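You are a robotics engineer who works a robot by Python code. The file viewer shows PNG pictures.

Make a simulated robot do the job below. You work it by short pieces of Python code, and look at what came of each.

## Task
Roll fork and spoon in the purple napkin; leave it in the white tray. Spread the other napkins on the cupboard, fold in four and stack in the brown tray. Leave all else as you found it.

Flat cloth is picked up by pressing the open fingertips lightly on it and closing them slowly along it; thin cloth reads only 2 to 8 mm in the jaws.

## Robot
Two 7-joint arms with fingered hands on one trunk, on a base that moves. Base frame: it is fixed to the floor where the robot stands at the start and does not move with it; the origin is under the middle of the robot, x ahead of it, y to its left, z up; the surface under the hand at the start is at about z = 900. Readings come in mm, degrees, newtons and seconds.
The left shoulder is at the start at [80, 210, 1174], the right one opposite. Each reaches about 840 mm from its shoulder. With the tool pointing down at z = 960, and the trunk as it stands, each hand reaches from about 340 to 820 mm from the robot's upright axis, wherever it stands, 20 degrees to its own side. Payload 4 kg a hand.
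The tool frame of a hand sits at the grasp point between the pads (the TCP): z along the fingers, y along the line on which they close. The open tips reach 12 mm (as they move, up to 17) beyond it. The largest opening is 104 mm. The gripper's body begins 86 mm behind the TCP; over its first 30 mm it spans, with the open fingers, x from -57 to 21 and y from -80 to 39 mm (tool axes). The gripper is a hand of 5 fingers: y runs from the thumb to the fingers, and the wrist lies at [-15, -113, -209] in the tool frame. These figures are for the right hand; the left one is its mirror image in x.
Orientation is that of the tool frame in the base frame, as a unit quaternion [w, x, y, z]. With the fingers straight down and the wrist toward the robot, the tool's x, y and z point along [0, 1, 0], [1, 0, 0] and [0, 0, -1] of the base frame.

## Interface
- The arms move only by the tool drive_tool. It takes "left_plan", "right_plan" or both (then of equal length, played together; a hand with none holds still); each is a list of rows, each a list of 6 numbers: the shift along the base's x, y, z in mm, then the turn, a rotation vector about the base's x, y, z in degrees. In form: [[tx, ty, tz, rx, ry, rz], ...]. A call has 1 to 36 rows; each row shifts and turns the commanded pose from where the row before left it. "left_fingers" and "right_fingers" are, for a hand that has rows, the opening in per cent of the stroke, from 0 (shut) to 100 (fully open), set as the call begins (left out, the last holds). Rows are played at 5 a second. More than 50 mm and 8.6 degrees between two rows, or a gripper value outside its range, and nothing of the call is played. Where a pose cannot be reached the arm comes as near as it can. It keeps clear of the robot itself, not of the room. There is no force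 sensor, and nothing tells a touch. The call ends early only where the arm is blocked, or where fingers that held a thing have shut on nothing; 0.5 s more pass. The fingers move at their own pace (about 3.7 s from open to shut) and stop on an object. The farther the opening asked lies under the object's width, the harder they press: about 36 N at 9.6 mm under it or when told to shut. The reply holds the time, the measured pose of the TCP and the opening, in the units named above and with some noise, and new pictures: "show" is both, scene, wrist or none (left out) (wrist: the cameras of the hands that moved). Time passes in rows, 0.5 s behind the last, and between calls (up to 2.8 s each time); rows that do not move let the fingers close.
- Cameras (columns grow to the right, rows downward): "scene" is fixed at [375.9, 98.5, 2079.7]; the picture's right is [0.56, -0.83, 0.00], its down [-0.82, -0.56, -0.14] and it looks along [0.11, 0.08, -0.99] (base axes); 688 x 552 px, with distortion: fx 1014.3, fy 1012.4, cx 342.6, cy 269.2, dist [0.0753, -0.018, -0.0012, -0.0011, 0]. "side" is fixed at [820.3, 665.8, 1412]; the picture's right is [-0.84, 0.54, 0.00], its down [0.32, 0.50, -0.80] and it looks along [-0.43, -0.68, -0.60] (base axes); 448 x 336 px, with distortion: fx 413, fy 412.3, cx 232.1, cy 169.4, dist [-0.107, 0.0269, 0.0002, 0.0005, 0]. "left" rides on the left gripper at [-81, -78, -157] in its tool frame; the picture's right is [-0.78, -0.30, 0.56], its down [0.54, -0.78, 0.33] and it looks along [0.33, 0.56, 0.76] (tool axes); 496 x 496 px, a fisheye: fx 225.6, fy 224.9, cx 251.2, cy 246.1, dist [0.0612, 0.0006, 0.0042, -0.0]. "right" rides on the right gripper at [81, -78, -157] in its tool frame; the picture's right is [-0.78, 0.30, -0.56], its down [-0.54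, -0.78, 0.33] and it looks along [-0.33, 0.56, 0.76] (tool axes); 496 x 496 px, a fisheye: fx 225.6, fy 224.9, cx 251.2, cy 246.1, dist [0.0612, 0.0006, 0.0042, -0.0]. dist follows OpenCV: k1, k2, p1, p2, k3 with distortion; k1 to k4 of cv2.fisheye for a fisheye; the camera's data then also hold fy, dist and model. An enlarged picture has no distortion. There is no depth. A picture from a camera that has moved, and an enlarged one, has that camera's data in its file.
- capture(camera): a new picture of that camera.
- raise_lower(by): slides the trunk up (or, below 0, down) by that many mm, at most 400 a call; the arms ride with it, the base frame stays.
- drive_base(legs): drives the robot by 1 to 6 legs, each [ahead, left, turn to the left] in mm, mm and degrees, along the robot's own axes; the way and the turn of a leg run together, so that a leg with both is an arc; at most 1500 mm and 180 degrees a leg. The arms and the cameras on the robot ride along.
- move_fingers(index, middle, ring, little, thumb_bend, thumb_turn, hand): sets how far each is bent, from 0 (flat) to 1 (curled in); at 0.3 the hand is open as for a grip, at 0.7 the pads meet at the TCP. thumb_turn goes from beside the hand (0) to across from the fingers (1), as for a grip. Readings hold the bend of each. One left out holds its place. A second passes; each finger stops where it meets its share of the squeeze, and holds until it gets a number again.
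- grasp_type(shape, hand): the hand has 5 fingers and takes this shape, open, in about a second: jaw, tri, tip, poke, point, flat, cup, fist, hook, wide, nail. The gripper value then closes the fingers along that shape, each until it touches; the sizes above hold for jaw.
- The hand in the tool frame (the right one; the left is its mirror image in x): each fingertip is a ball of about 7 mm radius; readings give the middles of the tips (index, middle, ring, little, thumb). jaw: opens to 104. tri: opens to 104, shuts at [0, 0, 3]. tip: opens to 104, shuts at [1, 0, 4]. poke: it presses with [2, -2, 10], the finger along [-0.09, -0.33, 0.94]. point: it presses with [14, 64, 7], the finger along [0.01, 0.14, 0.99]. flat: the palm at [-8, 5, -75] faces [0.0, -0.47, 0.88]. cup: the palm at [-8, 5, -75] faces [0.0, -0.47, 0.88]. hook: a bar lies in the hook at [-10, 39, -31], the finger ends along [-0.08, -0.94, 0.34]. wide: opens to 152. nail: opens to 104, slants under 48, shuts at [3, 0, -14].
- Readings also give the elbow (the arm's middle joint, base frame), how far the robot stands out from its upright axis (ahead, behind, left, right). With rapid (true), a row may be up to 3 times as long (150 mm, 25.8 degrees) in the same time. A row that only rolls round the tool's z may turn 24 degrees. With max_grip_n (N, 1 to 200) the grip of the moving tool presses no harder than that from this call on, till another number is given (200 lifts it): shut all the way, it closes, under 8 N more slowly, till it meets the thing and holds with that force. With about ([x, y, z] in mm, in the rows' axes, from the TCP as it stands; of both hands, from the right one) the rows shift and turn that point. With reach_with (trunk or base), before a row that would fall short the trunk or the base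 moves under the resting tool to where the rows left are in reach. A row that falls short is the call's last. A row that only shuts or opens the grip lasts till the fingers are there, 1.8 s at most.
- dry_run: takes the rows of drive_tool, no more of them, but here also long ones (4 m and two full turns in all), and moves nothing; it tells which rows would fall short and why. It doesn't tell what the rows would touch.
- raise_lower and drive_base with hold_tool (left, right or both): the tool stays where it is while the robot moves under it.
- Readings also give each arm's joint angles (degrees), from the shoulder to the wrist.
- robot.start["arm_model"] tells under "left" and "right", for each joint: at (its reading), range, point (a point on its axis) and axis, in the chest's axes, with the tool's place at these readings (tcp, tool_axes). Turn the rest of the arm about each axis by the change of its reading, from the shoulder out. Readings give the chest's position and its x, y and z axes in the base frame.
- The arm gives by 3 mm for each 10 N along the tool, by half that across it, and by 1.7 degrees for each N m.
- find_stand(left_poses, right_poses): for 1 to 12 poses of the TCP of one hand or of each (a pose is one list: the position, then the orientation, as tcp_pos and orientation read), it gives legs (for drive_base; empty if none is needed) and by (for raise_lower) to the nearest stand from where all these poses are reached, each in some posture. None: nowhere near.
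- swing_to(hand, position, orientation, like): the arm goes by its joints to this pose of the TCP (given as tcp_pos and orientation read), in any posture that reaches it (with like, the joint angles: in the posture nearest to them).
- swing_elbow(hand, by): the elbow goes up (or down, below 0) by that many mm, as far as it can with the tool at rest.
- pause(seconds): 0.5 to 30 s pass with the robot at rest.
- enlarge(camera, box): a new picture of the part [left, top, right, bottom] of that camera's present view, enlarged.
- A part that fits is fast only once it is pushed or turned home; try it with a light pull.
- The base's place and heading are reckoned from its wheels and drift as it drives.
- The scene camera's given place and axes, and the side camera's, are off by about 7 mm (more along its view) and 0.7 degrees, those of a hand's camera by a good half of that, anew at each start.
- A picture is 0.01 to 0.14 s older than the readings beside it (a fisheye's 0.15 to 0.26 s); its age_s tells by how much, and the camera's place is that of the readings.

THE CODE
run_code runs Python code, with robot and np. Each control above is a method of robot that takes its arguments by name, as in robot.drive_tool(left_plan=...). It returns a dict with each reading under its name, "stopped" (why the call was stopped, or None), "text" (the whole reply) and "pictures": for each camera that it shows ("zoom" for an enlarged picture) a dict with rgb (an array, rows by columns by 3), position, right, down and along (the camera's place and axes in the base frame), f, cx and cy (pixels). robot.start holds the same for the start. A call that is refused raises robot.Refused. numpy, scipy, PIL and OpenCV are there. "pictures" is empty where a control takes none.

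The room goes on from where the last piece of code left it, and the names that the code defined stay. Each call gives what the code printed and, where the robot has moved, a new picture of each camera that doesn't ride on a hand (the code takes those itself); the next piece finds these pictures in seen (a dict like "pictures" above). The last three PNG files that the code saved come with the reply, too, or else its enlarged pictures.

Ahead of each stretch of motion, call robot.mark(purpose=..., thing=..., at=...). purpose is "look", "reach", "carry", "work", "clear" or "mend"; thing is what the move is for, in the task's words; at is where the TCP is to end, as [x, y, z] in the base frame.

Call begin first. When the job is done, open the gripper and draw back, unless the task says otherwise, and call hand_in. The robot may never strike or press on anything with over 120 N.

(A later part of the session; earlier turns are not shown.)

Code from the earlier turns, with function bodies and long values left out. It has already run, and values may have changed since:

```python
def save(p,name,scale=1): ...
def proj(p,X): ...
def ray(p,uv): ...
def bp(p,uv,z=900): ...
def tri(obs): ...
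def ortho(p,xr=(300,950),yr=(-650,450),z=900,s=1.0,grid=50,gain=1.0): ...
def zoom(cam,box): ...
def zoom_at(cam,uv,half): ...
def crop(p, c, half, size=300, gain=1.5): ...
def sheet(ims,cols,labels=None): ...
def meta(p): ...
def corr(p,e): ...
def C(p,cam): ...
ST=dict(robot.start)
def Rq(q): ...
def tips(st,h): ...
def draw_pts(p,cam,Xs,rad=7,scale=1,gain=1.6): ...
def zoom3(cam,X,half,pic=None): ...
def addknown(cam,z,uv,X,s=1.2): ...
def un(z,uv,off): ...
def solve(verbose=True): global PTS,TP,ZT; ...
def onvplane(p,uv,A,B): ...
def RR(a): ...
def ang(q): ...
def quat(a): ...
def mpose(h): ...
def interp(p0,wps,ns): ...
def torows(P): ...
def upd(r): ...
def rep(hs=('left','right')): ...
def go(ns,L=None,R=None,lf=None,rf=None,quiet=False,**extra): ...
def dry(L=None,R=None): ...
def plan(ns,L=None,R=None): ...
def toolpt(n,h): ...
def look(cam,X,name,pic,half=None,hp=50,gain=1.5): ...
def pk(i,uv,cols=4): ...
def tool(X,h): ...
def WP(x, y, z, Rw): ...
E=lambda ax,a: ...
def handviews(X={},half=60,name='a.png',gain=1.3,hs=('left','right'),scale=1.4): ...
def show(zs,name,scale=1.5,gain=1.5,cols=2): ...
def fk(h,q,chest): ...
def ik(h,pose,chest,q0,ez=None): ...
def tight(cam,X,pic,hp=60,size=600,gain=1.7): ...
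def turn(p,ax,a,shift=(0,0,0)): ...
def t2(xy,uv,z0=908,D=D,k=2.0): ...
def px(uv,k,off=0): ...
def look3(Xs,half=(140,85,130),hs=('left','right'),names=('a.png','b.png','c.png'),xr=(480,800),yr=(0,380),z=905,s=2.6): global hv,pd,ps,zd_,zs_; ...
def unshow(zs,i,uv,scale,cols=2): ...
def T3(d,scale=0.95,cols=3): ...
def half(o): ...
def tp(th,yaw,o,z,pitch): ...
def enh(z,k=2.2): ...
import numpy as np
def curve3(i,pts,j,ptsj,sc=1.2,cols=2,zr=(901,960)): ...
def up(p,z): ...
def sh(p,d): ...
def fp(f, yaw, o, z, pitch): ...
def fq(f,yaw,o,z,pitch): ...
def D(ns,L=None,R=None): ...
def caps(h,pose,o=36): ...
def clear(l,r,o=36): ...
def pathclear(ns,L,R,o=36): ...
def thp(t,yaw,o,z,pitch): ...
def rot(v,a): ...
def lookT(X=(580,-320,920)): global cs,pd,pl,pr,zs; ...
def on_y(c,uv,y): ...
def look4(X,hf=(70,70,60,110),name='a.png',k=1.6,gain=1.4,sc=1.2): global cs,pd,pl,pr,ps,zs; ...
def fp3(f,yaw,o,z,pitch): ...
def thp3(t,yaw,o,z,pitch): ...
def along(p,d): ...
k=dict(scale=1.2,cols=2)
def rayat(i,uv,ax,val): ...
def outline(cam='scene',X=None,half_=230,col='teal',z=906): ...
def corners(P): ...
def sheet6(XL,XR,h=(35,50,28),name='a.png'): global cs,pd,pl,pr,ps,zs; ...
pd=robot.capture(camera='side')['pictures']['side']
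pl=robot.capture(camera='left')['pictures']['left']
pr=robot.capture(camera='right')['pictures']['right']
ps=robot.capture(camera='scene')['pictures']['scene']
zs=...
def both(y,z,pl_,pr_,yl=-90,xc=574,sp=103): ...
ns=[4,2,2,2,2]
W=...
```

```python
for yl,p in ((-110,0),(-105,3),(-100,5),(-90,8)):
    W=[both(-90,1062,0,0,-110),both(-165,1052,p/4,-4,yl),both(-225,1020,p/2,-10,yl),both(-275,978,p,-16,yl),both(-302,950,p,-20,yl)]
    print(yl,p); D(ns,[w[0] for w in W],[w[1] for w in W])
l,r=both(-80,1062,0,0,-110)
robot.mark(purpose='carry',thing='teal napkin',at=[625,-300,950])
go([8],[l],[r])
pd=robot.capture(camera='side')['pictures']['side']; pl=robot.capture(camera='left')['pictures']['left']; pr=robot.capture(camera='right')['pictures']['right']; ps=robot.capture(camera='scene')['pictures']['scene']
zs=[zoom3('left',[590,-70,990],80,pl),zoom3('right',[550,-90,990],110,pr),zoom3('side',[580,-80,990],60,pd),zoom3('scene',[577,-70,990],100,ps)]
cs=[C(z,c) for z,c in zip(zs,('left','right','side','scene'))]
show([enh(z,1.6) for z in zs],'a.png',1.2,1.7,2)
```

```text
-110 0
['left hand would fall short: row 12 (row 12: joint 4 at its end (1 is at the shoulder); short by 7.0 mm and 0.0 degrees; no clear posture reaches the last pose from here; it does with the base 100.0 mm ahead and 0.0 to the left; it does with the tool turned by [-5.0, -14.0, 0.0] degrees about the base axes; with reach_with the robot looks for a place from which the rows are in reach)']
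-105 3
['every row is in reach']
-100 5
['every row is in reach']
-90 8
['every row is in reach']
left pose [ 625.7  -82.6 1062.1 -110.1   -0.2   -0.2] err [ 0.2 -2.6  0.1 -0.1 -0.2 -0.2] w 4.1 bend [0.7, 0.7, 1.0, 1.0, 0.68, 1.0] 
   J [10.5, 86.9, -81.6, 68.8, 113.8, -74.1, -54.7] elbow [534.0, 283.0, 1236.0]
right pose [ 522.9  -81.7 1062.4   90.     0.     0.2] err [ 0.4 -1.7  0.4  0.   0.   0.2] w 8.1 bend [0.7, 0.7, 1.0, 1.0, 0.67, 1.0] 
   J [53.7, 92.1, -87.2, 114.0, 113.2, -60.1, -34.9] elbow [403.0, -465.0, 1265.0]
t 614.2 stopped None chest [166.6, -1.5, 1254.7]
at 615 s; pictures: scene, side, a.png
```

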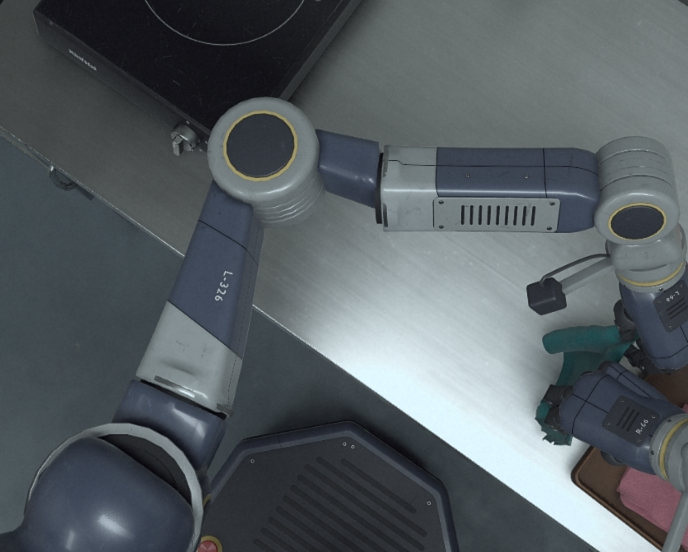

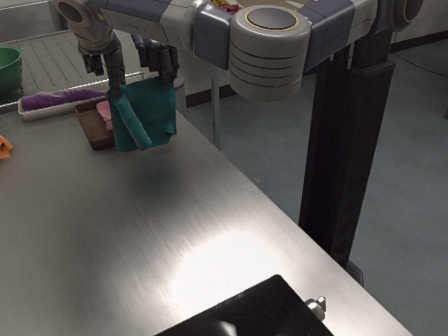

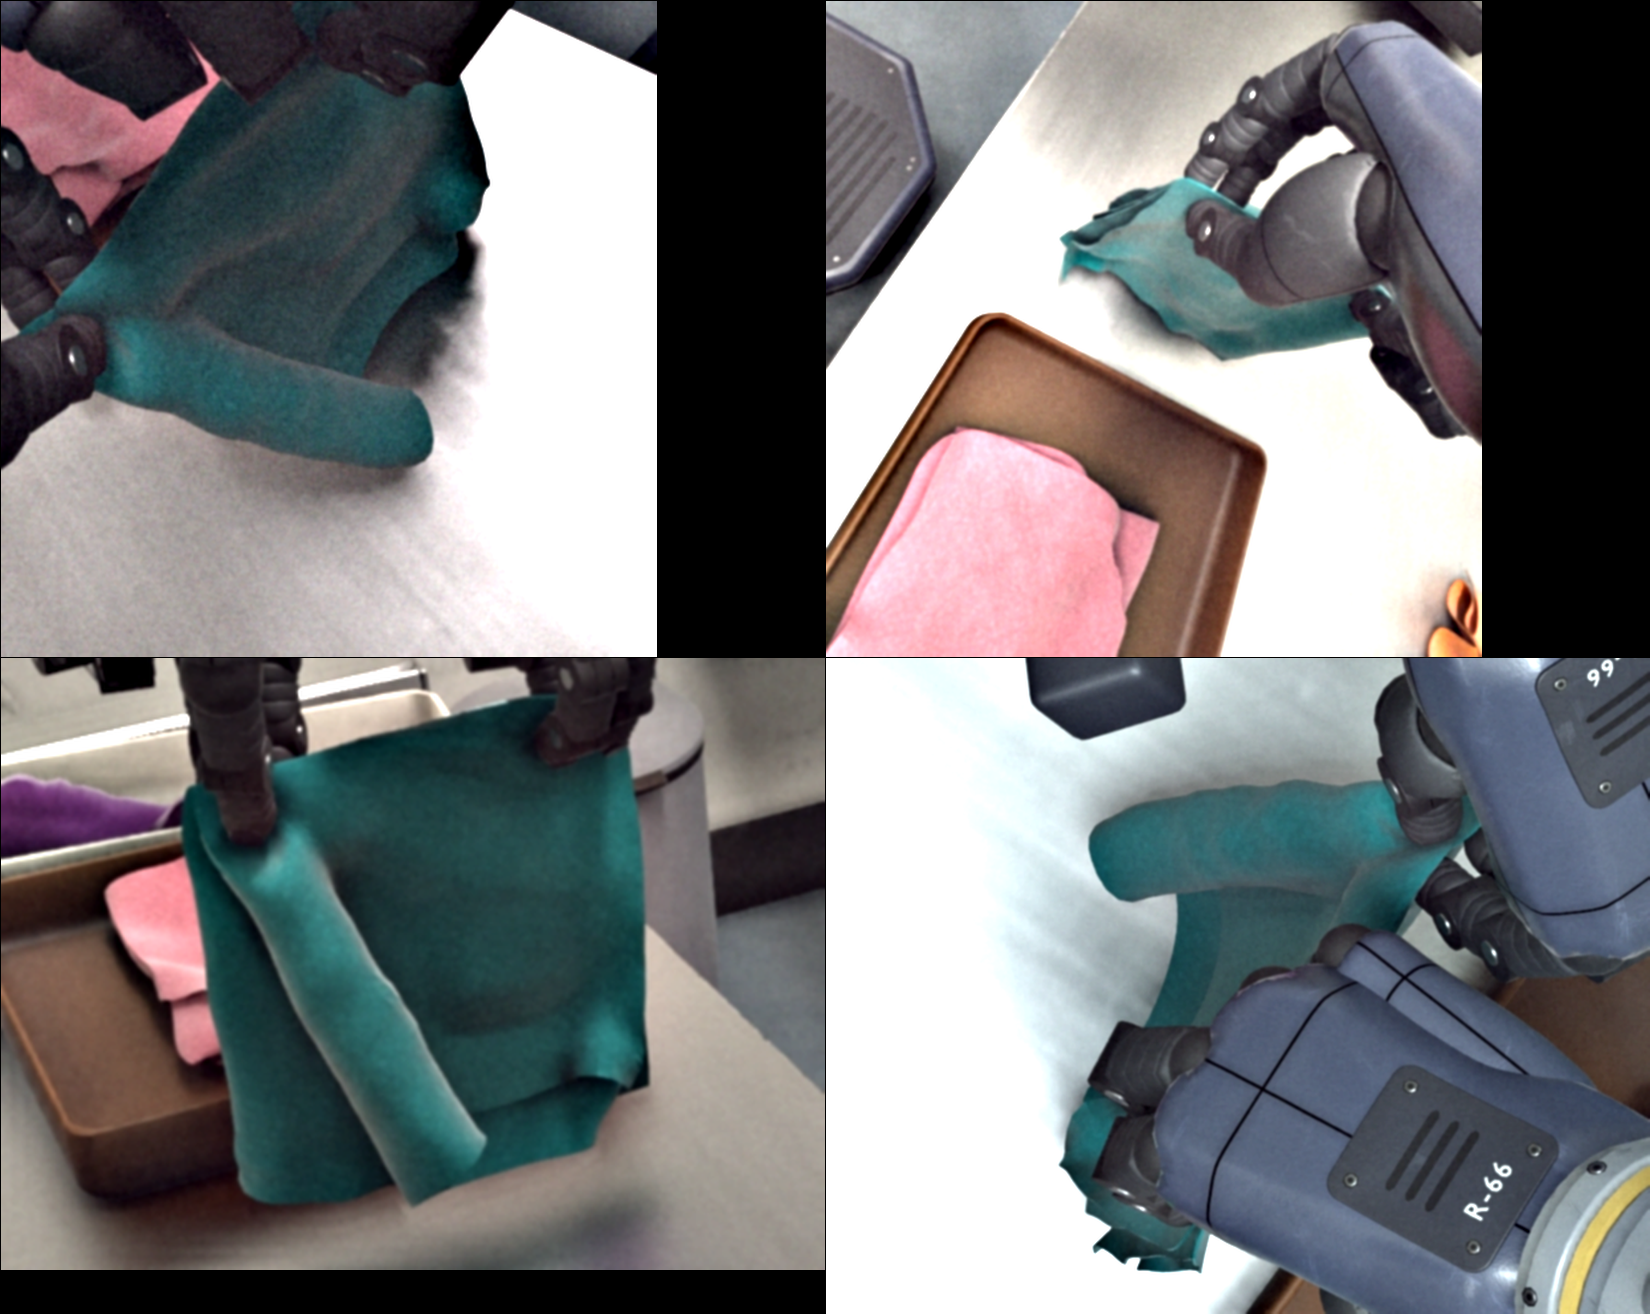

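```python
W=[both(-165,1054,0,-4,-110),both(-225,1022,1,-10,-108),both(-262,992,2,-14,-106)]
ns=[5,4,3]
D(ns,[w[0] for w in W],[w[1] for w in W])
go(ns,[w[0] for w in W],[w[1] for w in W])
def look5(X,hf=(90,110,60,110),gain=1.7,name='a.png'):
    look4(X,hf,name=name,gain=gain,sc=1.2)
look5([580,-200,950])
```

```text
['every row is in reach']
left pose [ 625.4 -262.9  992.6 -106.     2.2    0.2] err [-0.1 -0.9  0.6  0.   0.2  0.2] w 4.1 bend [0.7, 0.7, 1.0, 1.0, 0.68, 1.0] 
   J [-25.2, 83.2, -83.4, 32.4, 108.7, -65.6, -55.3] elbow [521.0, 100.0, 1216.0]
right pose [ 523.2 -261.9  992.2   89.9  -13.8    0.2] err [ 0.7  0.1  0.2 -0.1  0.2  0.2] w 8.1 bend [0.7, 0.7, 1.0, 1.0, 0.67, 1.0] 
   J [85.2, 71.8, -91.4, 96.4, 121.8, -81.9, -82.2] elbow [246.0, -497.0, 1160.0]
t 619.1 stopped None chest [166.0, -2.8, 1253.6]
at 619 s; pictures: scene, side, a.png
```

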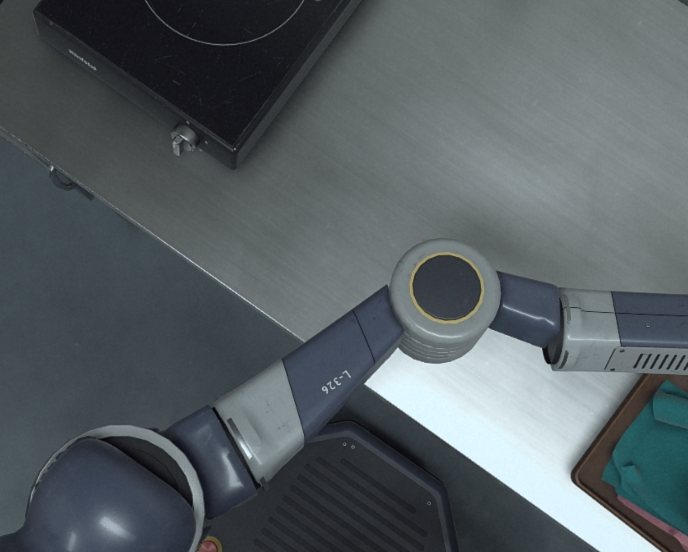

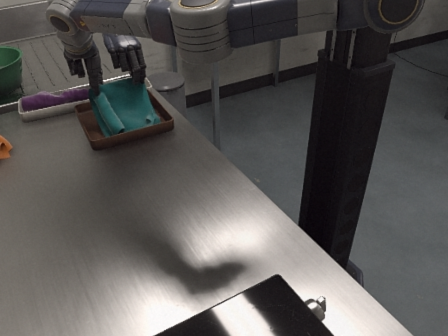

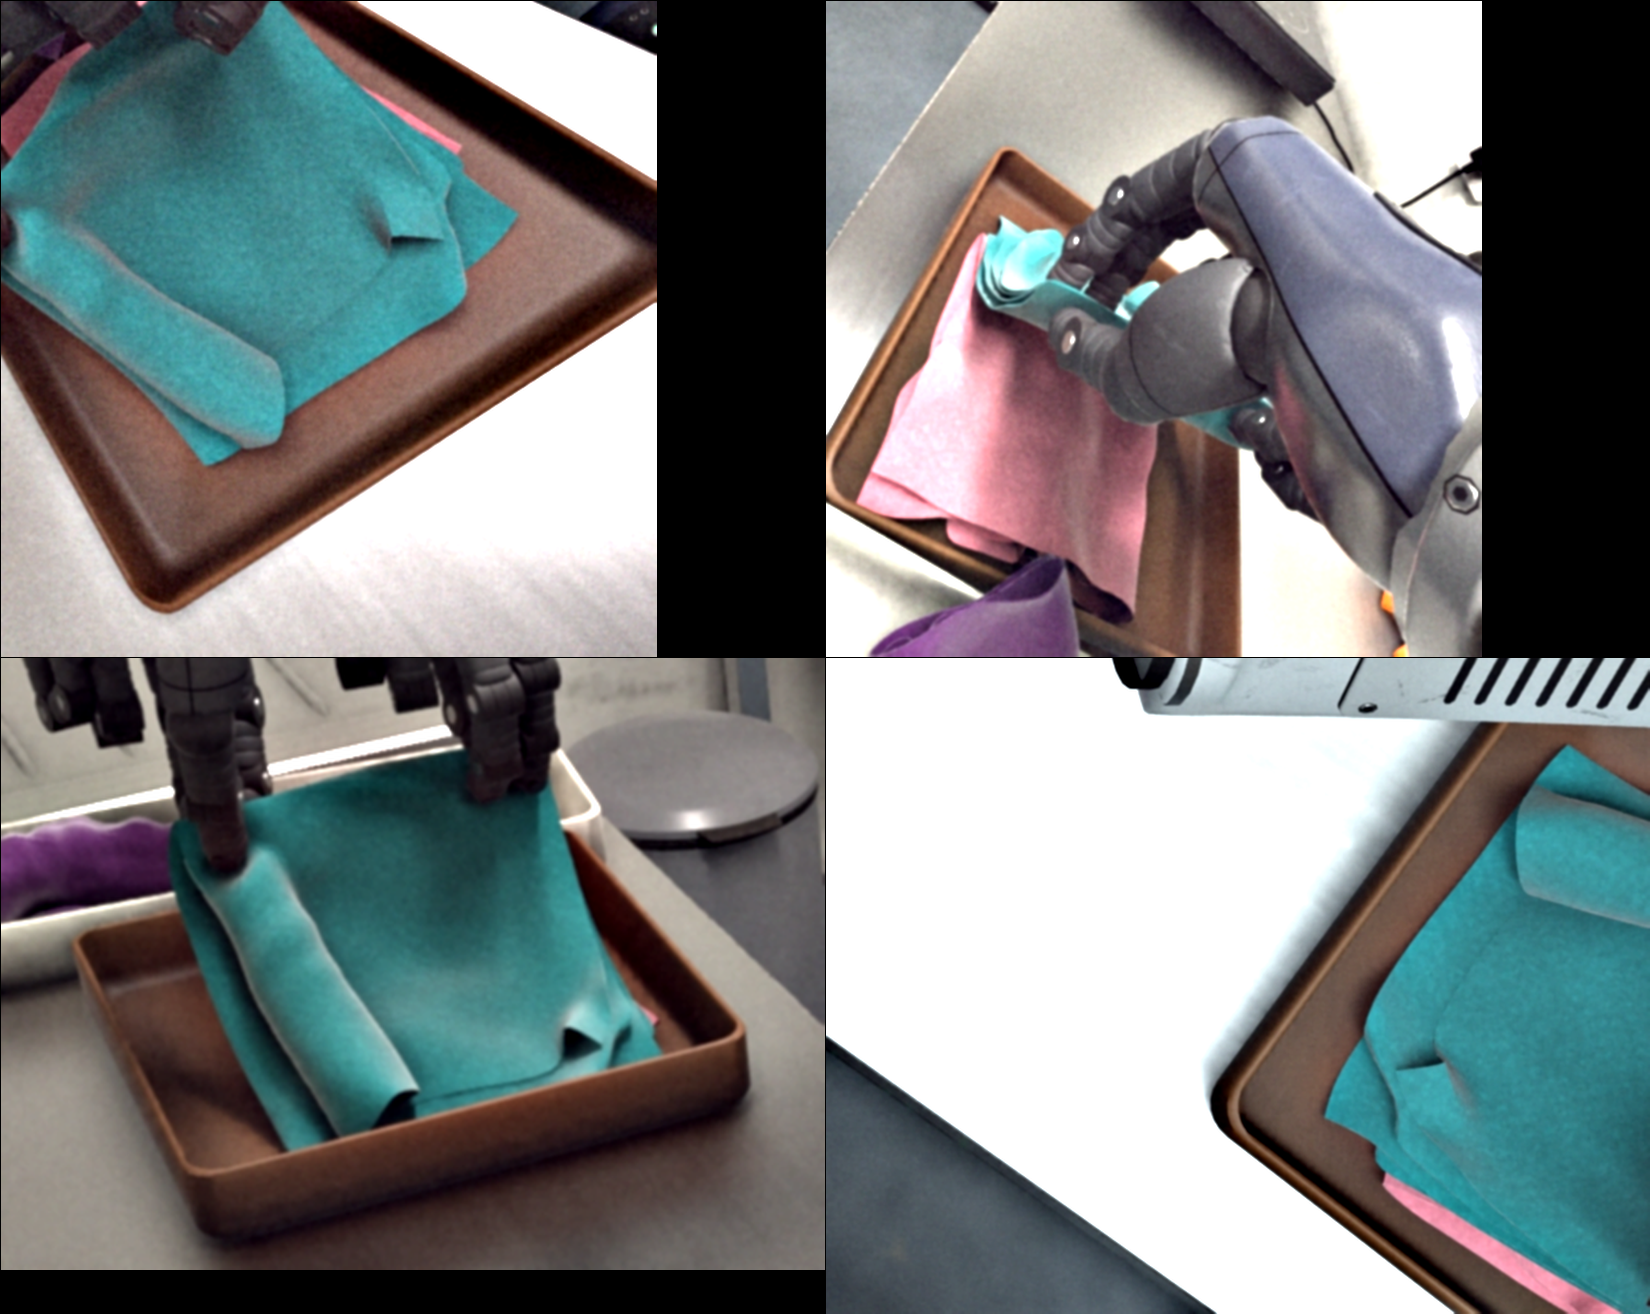

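```python
W=[both(-287,968,3,-17,-104),both(-301,949,4,-20,-102)]
ns=[3,3]
D(ns,[w[0] for w in W],[w[1] for w in W])
go(ns,[w[0] for w in W],[w[1] for w in W])
look5([580,-250,935],hf=(100,100,55,0))
print(tips(ST,'left').round(1)[[0,1,4]]); print(tips(ST,'right').round(1)[[0,1,4]])
```

```text
['every row is in reach']
left pose [ 624.9 -302.1  948.8 -102.1    4.     0.1] err [-0.6 -1.1 -0.2 -0.1  0.   0.1] w 4.1 bend [0.7, 0.7, 1.0, 1.0, 0.68, 1.0] 
   J [-39.0, 80.8, -82.4, 12.1, 108.6, -63.0, -59.5] elbow [485.0, 38.0, 1203.0]
right pose [ 523.2 -300.9  949.    89.7  -20.1    0.2] err [ 0.7  0.1  0.  -0.3 -0.1  0.2] w 8.1 bend [0.7, 0.7, 1.0, 1.0, 0.67, 1.0] 
   J [87.0, 66.1, -94.0, 83.3, 123.6, -87.9, -96.2] elbow [236.0, -486.0, 1134.0]
t 621.5 stopped None chest [165.8, -3.3, 1253.8]
[[ 614.5 -307.   944.7]
 [ 631.6 -312.   944.3]
 [ 626.4 -294.3  947.9]]
[[ 515.6 -292.3  949.1]
 [ 530.8 -290.9  949.8]
 [ 523.3 -307.9  944.3]]
at 622 s; pictures: scene, side, a.png
```

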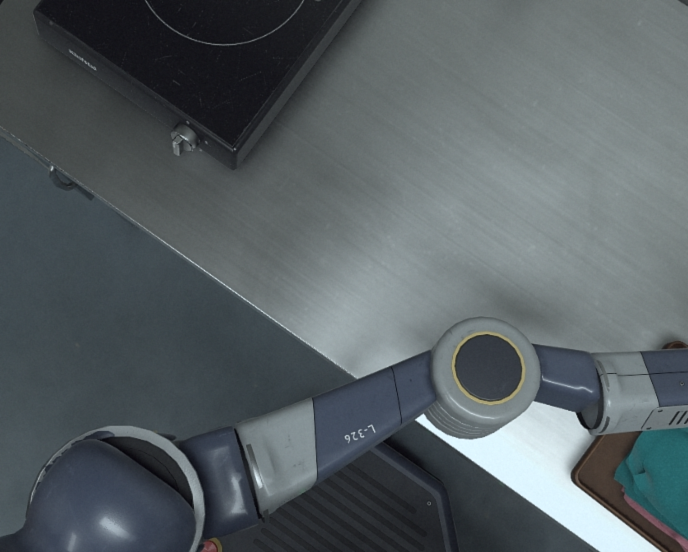

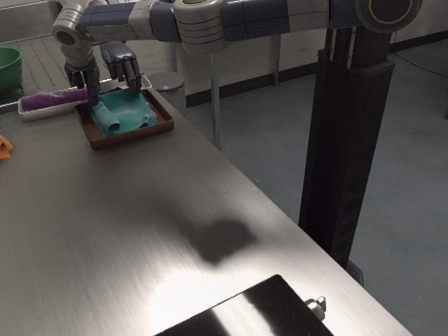

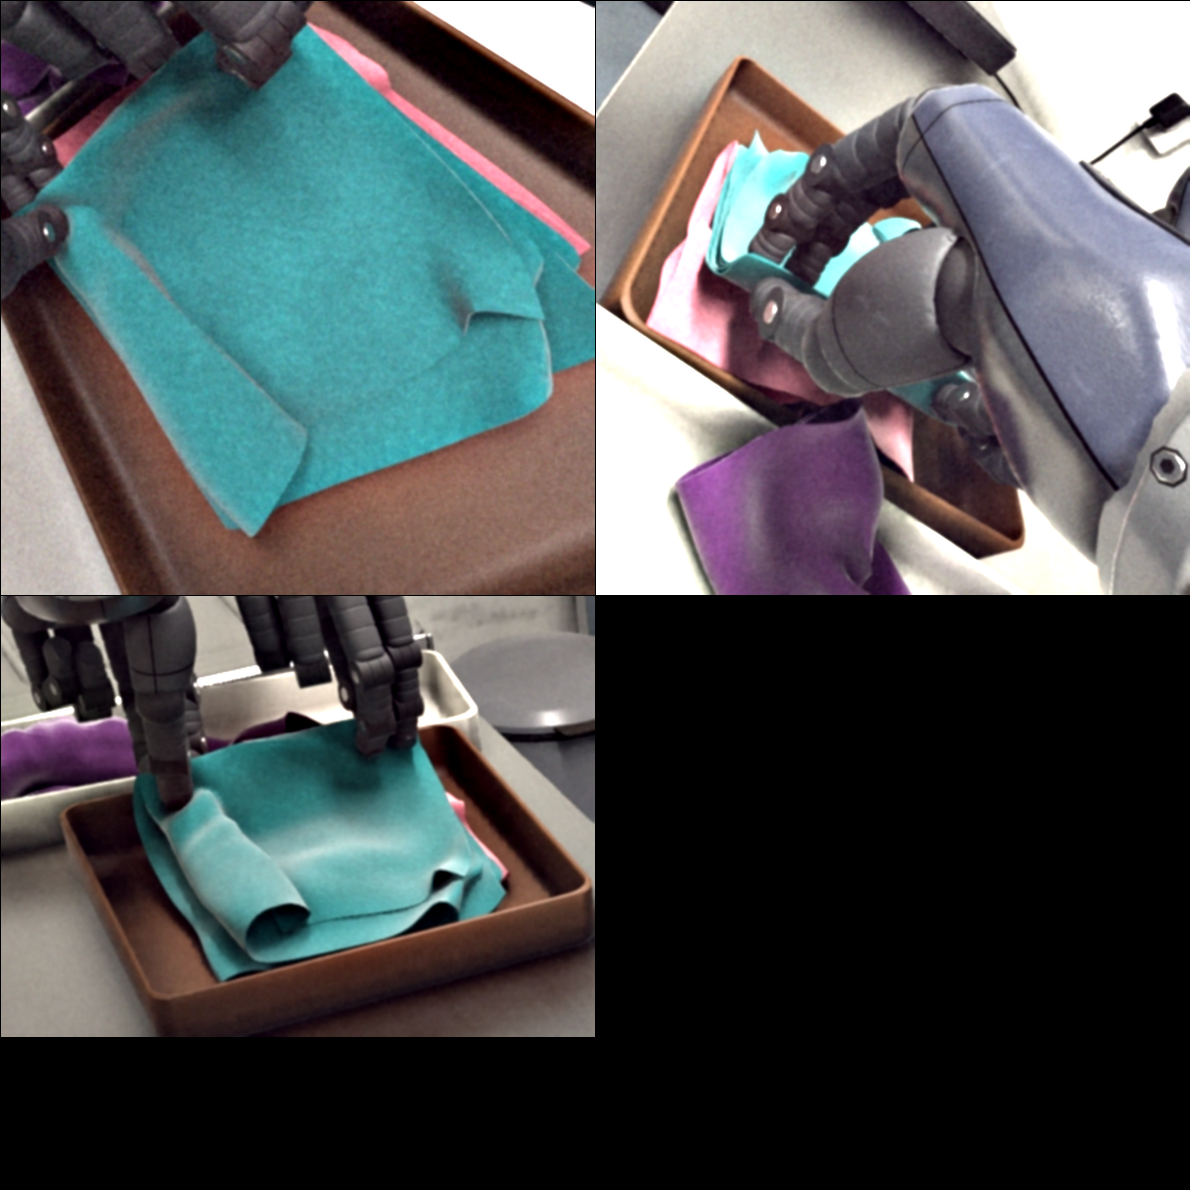

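```python
robot.mark(purpose='clear',thing='teal napkin',at=[625,-290,1010])
ns=[4,4]
L=[[625.5,-307,953,-100,0,0],[630,-285,1010,-95,-3,0]]; R=[[522.5,-307,955,90,-14,0],[515,-315,1015,85,-8,0]]
print(pathclear(ns,L,R,25)); D(ns,L,R)
go(ns,L,R,lf=25,rf=25)
look5([580,-240,925],hf=(90,90,55,0))
```

```text
(np.float64(15.0), 0)
['every row is in reach']
left pose [ 628.7 -285.5 1010.6  -95.3   -2.9   -0.2] err [-1.3 -0.5  0.6 -0.3  0.1 -0.2] w 26.6 bend [0.61, 0.6, 0.95, 0.96, 0.6, 1.0] 
   J [-22.8, 84.2, -85.5, 38.4, 108.6, -56.3, -42.4] elbow [526.0, 111.0, 1222.0]
right pose [ 515.5 -315.5 1015.1   85.1   -8.     0. ] err [ 0.5 -0.5  0.1  0.1 -0.   0. ] w 24.8 bend [0.6, 0.6, 0.95, 0.96, 0.61, 1.0] 
   J [90.5, 77.8, -88.6, 96.6, 122.2, -84.4, -80.7] elbow [219.0, -504.0, 1190.0]
t 623.7 stopped None chest [165.9, -3.2, 1253.8]
at 624 s; pictures: scene, side, a.png
```

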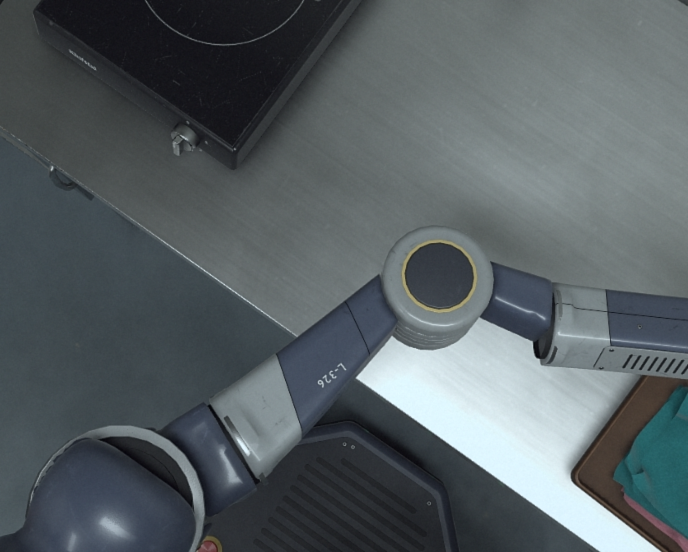

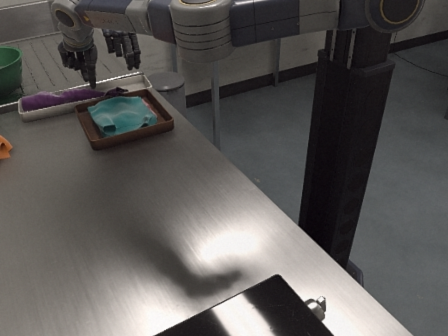

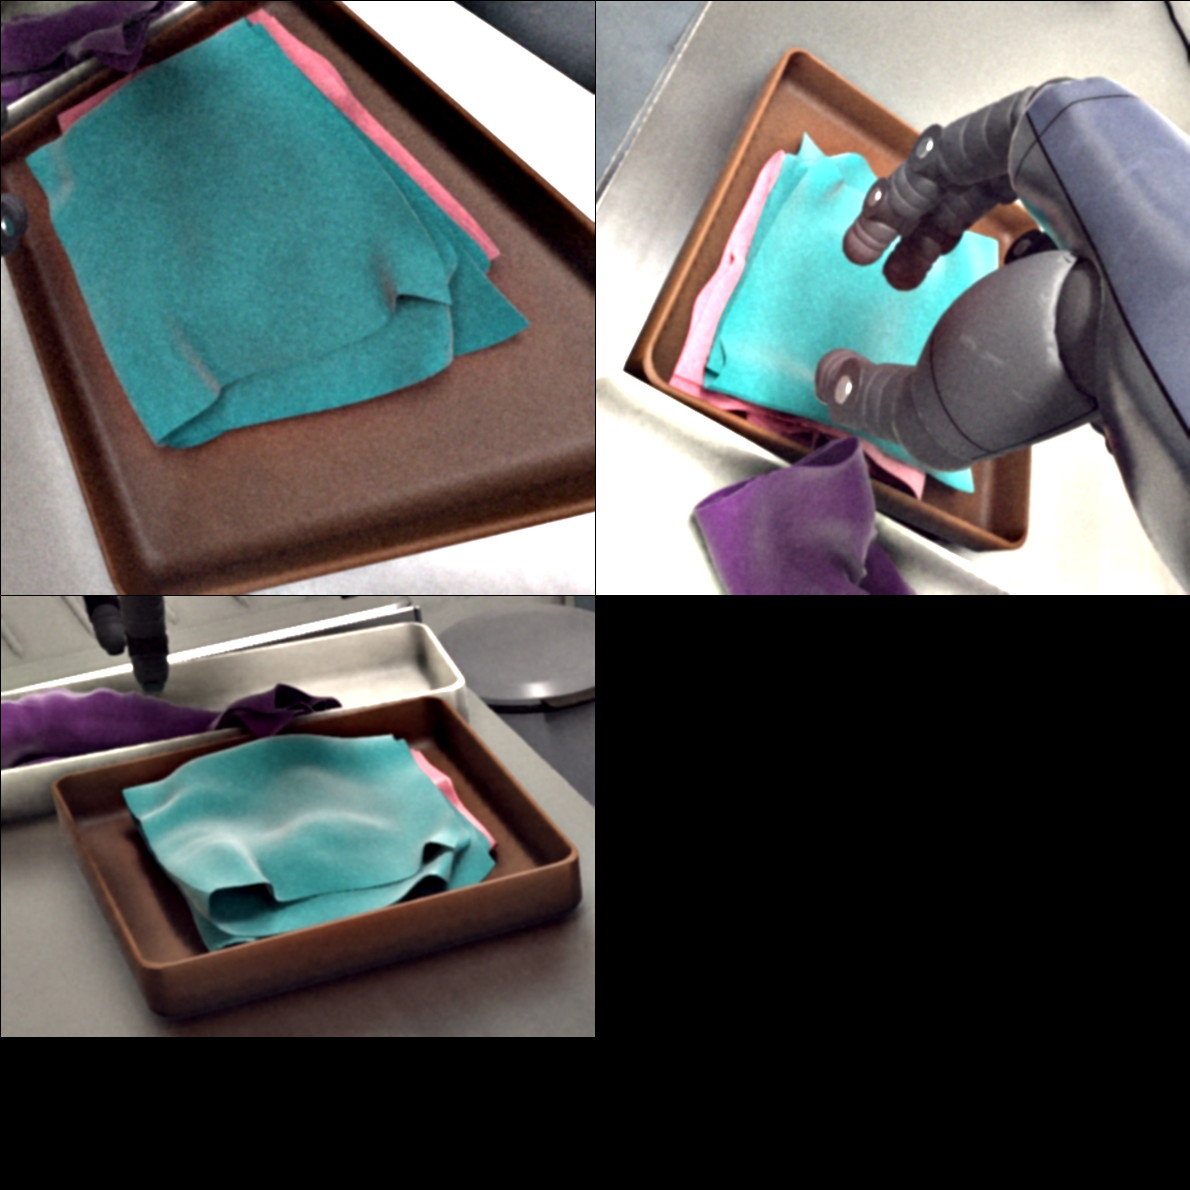

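```python
pd=robot.capture(camera='side')['pictures']['side']; pl=robot.capture(camera='left')['pictures']['left']; pr=robot.capture(camera='right')['pictures']['right']
show([pl,pr],'a.png',1.5,1.2,2)
```

```text
at 624 s; pictures: a.png
```

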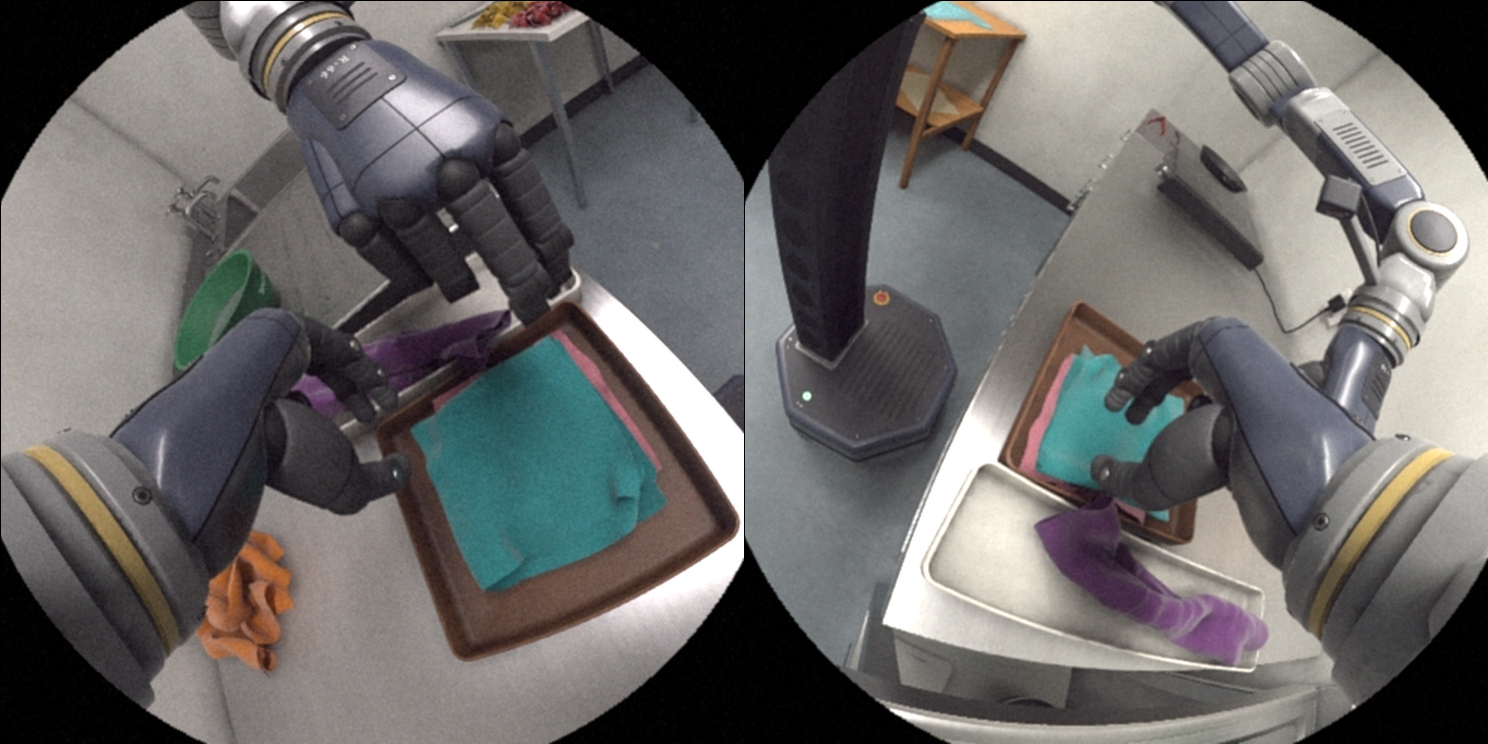

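```python
ns=[5,5,4]
L=[[670,-140,1040,-75,-5,0],[720,-10,1045,-50,-10,0],[740,30,1040,-40,-12,0]]
R=[[530,-325,1040,60,-8,0],[660,-330,1045,30,-10,0],[770,-320,1020,10,-10,0]]
print(pathclear(ns,L,R,30)); D(ns,L,R)
robot.mark(purpose='reach',thing='orange napkin',at=[770,-320,1020])
go(ns,L,R,lf=30,rf=30)
XO=[920,-255,920]
pd=robot.capture(camera='side')['pictures']['side']; pl=robot.capture(camera='left')['pictures']['left']; pr=robot.capture(camera='right')['pictures']['right']
zs=[zoom3('left',XO,62,pl),zoom3('right',XO,85,pr)]; cs=[C(z,c) for z,c in zip(zs,('left','right'))]
show([enh(z,1.6) for z in zs],'a.png',1.8,1.2,2)
```

```text
(np.float64(30.4), 0)
['every row is in reach']
left pose [ 739.9   29.6 1040.2  -40.2  -11.8   -0. ] err [-0.1 -0.4  0.2 -0.2  0.2 -0. ] w 31.4 bend [0.58, 0.58, 0.95, 0.96, 0.58, 1.0] 
   J [34.7, 94.5, -100.8, 91.0, 72.7, -33.1, 28.6] elbow [478.0, 395.0, 1281.0]
right pose [ 771.  -320.  1019.3    9.9   -9.9    0.1] err [ 1.   0.  -0.7 -0.1  0.1  0.1] w 28.9 bend [0.58, 0.58, 0.95, 0.96, 0.59, 1.0] 
   J [63.1, 92.7, -102.6, 85.7, 77.4, -32.2, 22.1] elbow [360.0, -487.0, 1273.1]
t 627.5 stopped None chest [166.5, -1.4, 1254.2]
at 628 s; pictures: scene, side, a.png
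```

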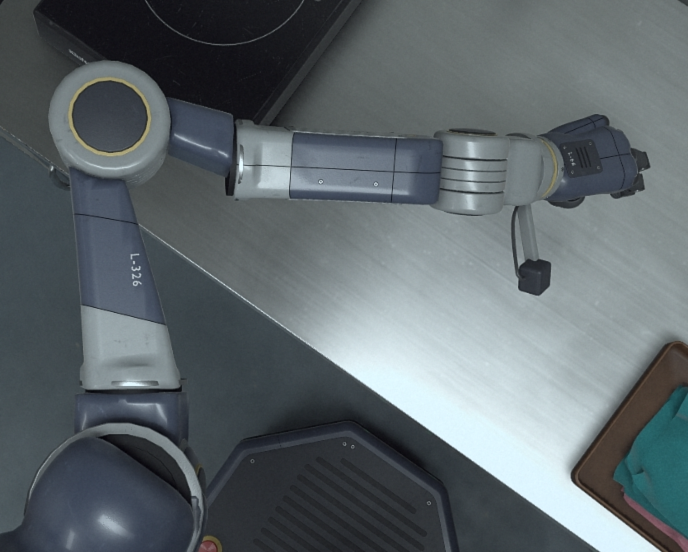

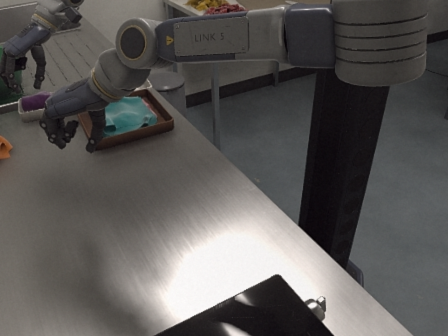

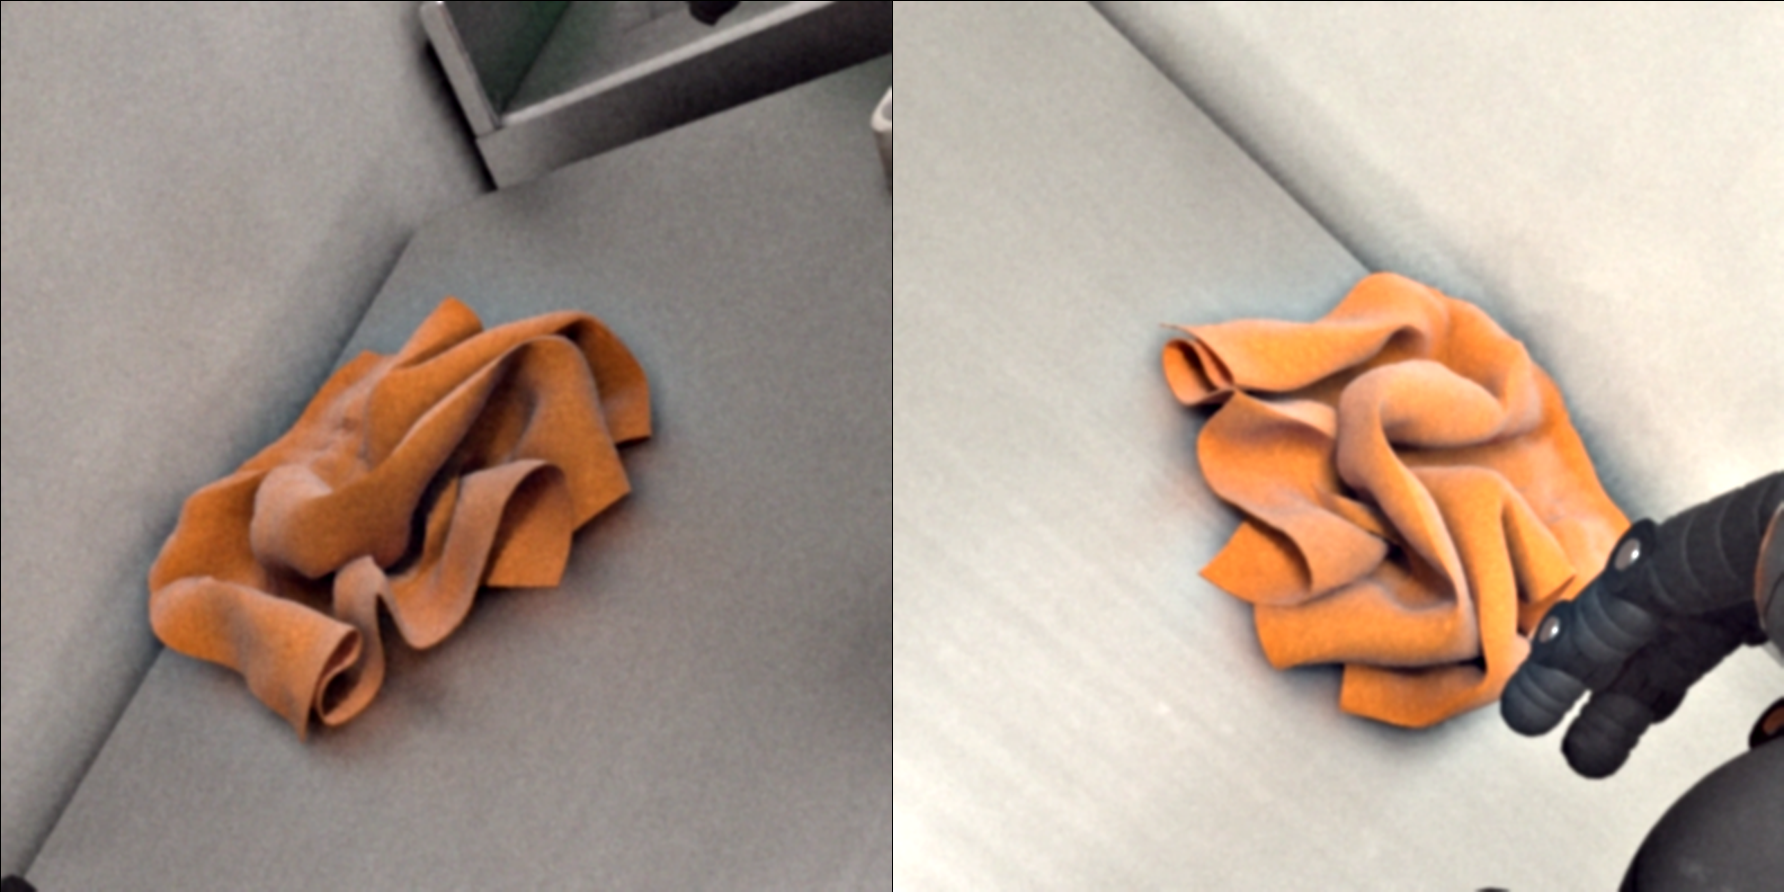

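```python
k2=dict(scale=1.8,cols=2)
for n,d in (('a',{0:(305,740),1:(1163,325)}),('b',{0:(560,587),1:(1200,573)}),('b2',{0:(485,587),1:(1245,522)}),('c',{0:(630,492),1:(1275,667)}),('d',{0:(650,437),1:(1342,710)}),('top',{0:(560,338),1:(1475,640)})):
    print(n,T3(d,**k2))
XO=[870,-260,915]
zs=[zoom3('left',XO,36,pl),zoom3('right',XO,52,pr)]; cs=[C(z,c) for z,c in zip(zs,('left','right'))]
show([enh(z,1.8) for z in zs],'a.png',1.8,1.25,2)
XO=[910,-190,915]
zs2=[zoom3('left',XO,34,pl),zoom3('right',XO,40,pr)]
show([enh(z,1.8) for z in zs2],'b.png',1.8,1.25,2)
```

```text
a (array([ 921.4, -165.9,  906.6]), [0.1, 0.1])
b (array([ 854.2, -232.5,  900.7]), [0.1, 0.1])
b2 (array([ 879.7, -231.3,  904.5]), [0.7, 0.7])
c (array([ 844. , -268.6,  902.4]), [0.7, 0.7])
d (array([ 848. , -293.6,  901.5]), [0.7, 0.7])
top (array([ 876.8, -311. ,  933.8]), [0.9, 0.9])
at 628 s; pictures: a.png, b.png
```

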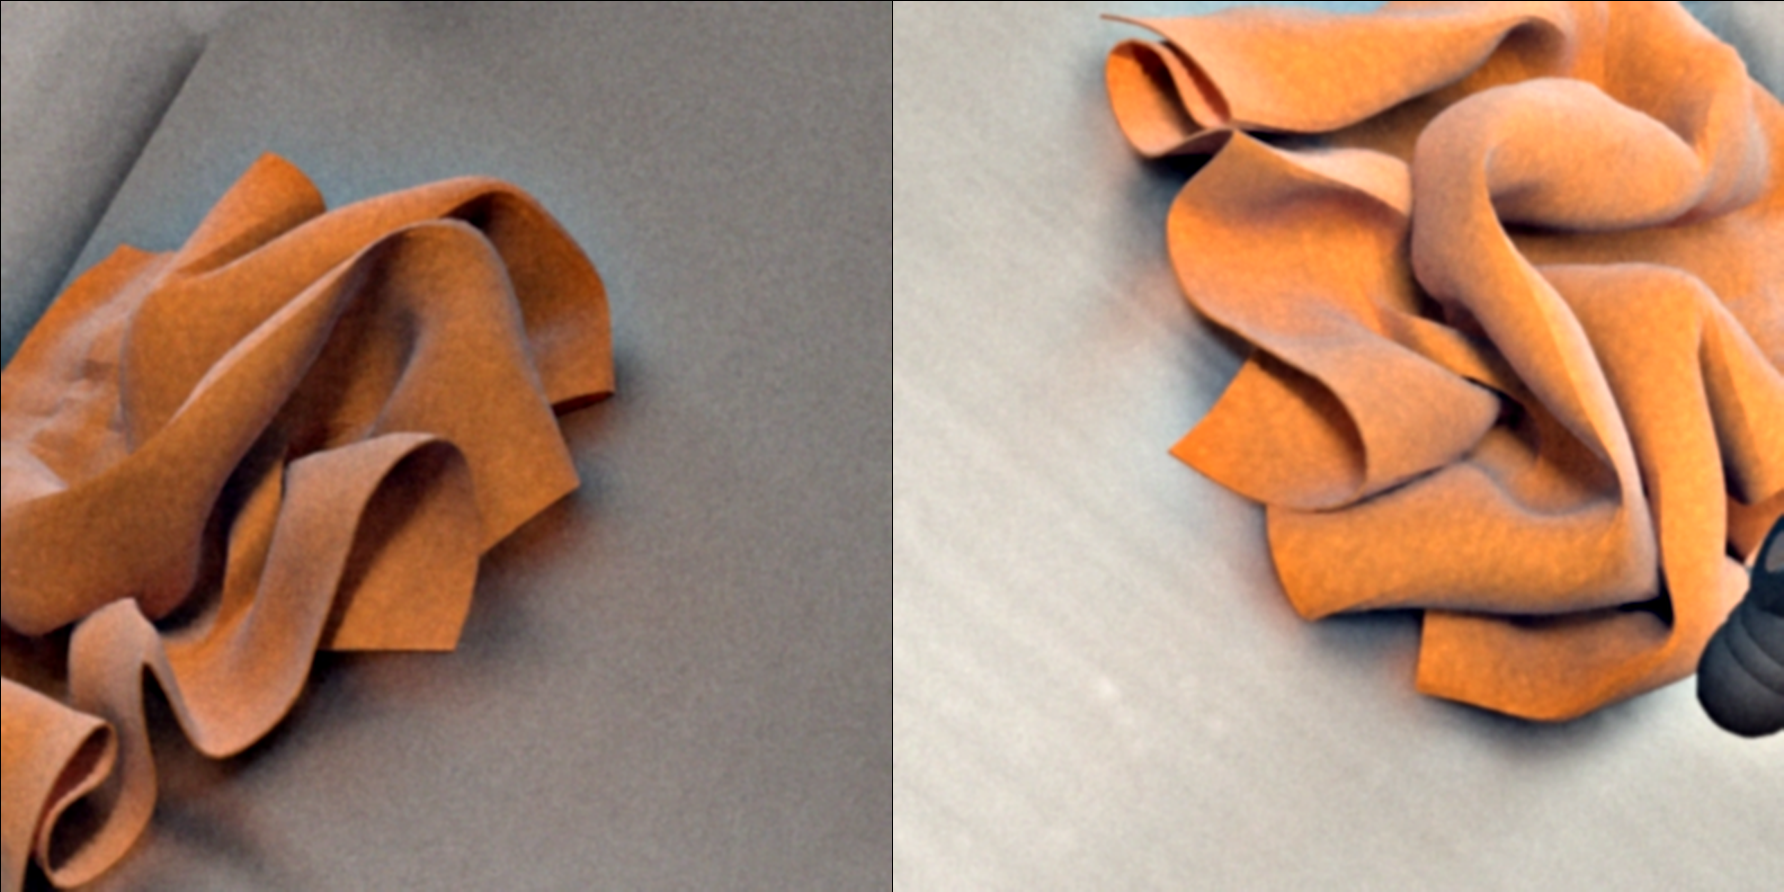

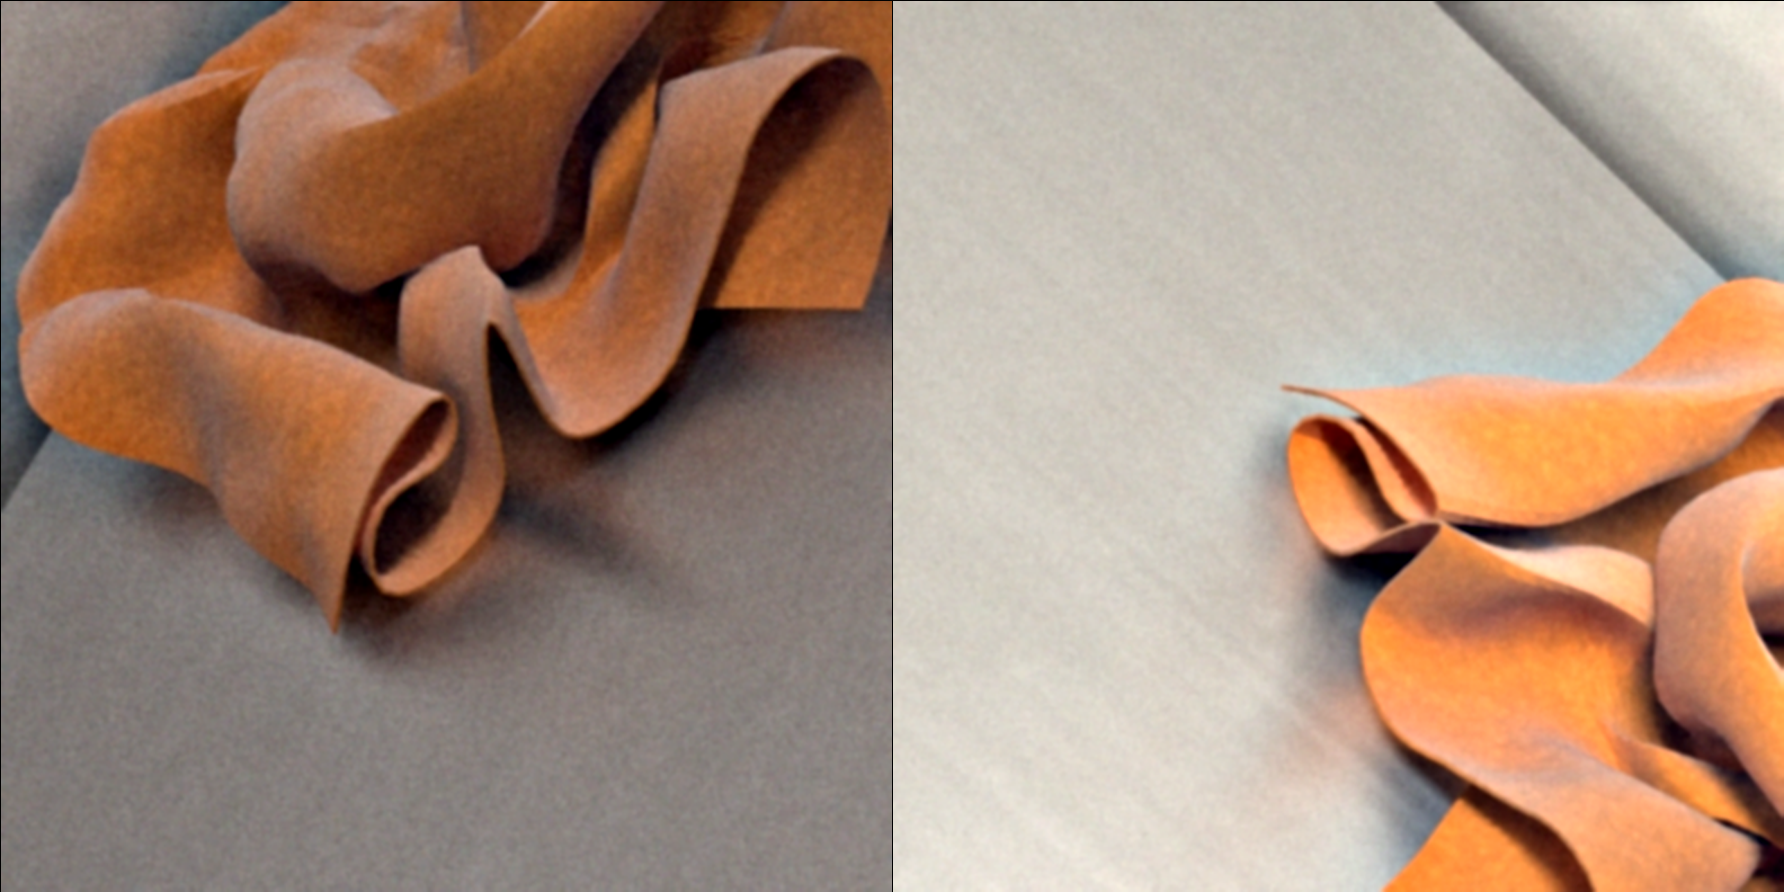

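```python
ptsL=[(480,540),(470,470),(440,438),(400,460),(365,505),(340,590),(310,670),(260,735),(215,757)]
ptsR=[(1260,502),(1320,508),(1360,495),(1366,460),(1345,410),(1300,370),(1250,343),(1200,312),(1175,265),(1168,220),(1200,170),(1238,133)]
curve3(0,ptsL,1,ptsR,sc=1.8,cols=2,zr=(900,945))
print('b',T3({0:(457,650),1:(1170,452)},**k2))
print('b edge',[np.round(bp(cs[0],unshow(zs,0,u,1.8,2),902),0) for u in [(400,650),(330,650),(468,600),(478,555)]])
print('top of pile', T3({0:(450,222),1:(1650,560)},**k2), T3({0:(490,182),1:(1740,590)},**k2))
```

```text
(480, 540) [ 856.9 -254.3  906.5] 0.4
(470, 470) [ 857.5 -261.2  917.2] 0.2
(440, 438) [ 858.4 -259.3  927.2] 0.3
(400, 460) [ 860.6 -250.3  931.5] 0.2
(365, 505) [ 863.7 -240.6  931. ] 5.4
(340, 590) [ 879.3 -240.9  911. ] 0.1
(310, 670) [ 872.9 -217.7  914.2] 0.2
(260, 735) [ 883.9 -209.1  907. ] 0.4
(215, 757) [ 890.8 -203.   908.2] 0.4
b (array([ 854.1, -232.6,  900.7]), [0.3, 0.3])
b edge [array([ 866., -233.,  902.]), array([ 883., -234.,  902.]), array([ 857., -244.,  902.]), array([ 860., -255.,  902.])]
top of pile (array([ 876.8, -309.6,  935.1]), [0.7, 0.7]) (array([ 882.6, -327.7,  932.1]), [5.5, 5.5])
at 628 s; pictures: none, as the robot has not moved
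```

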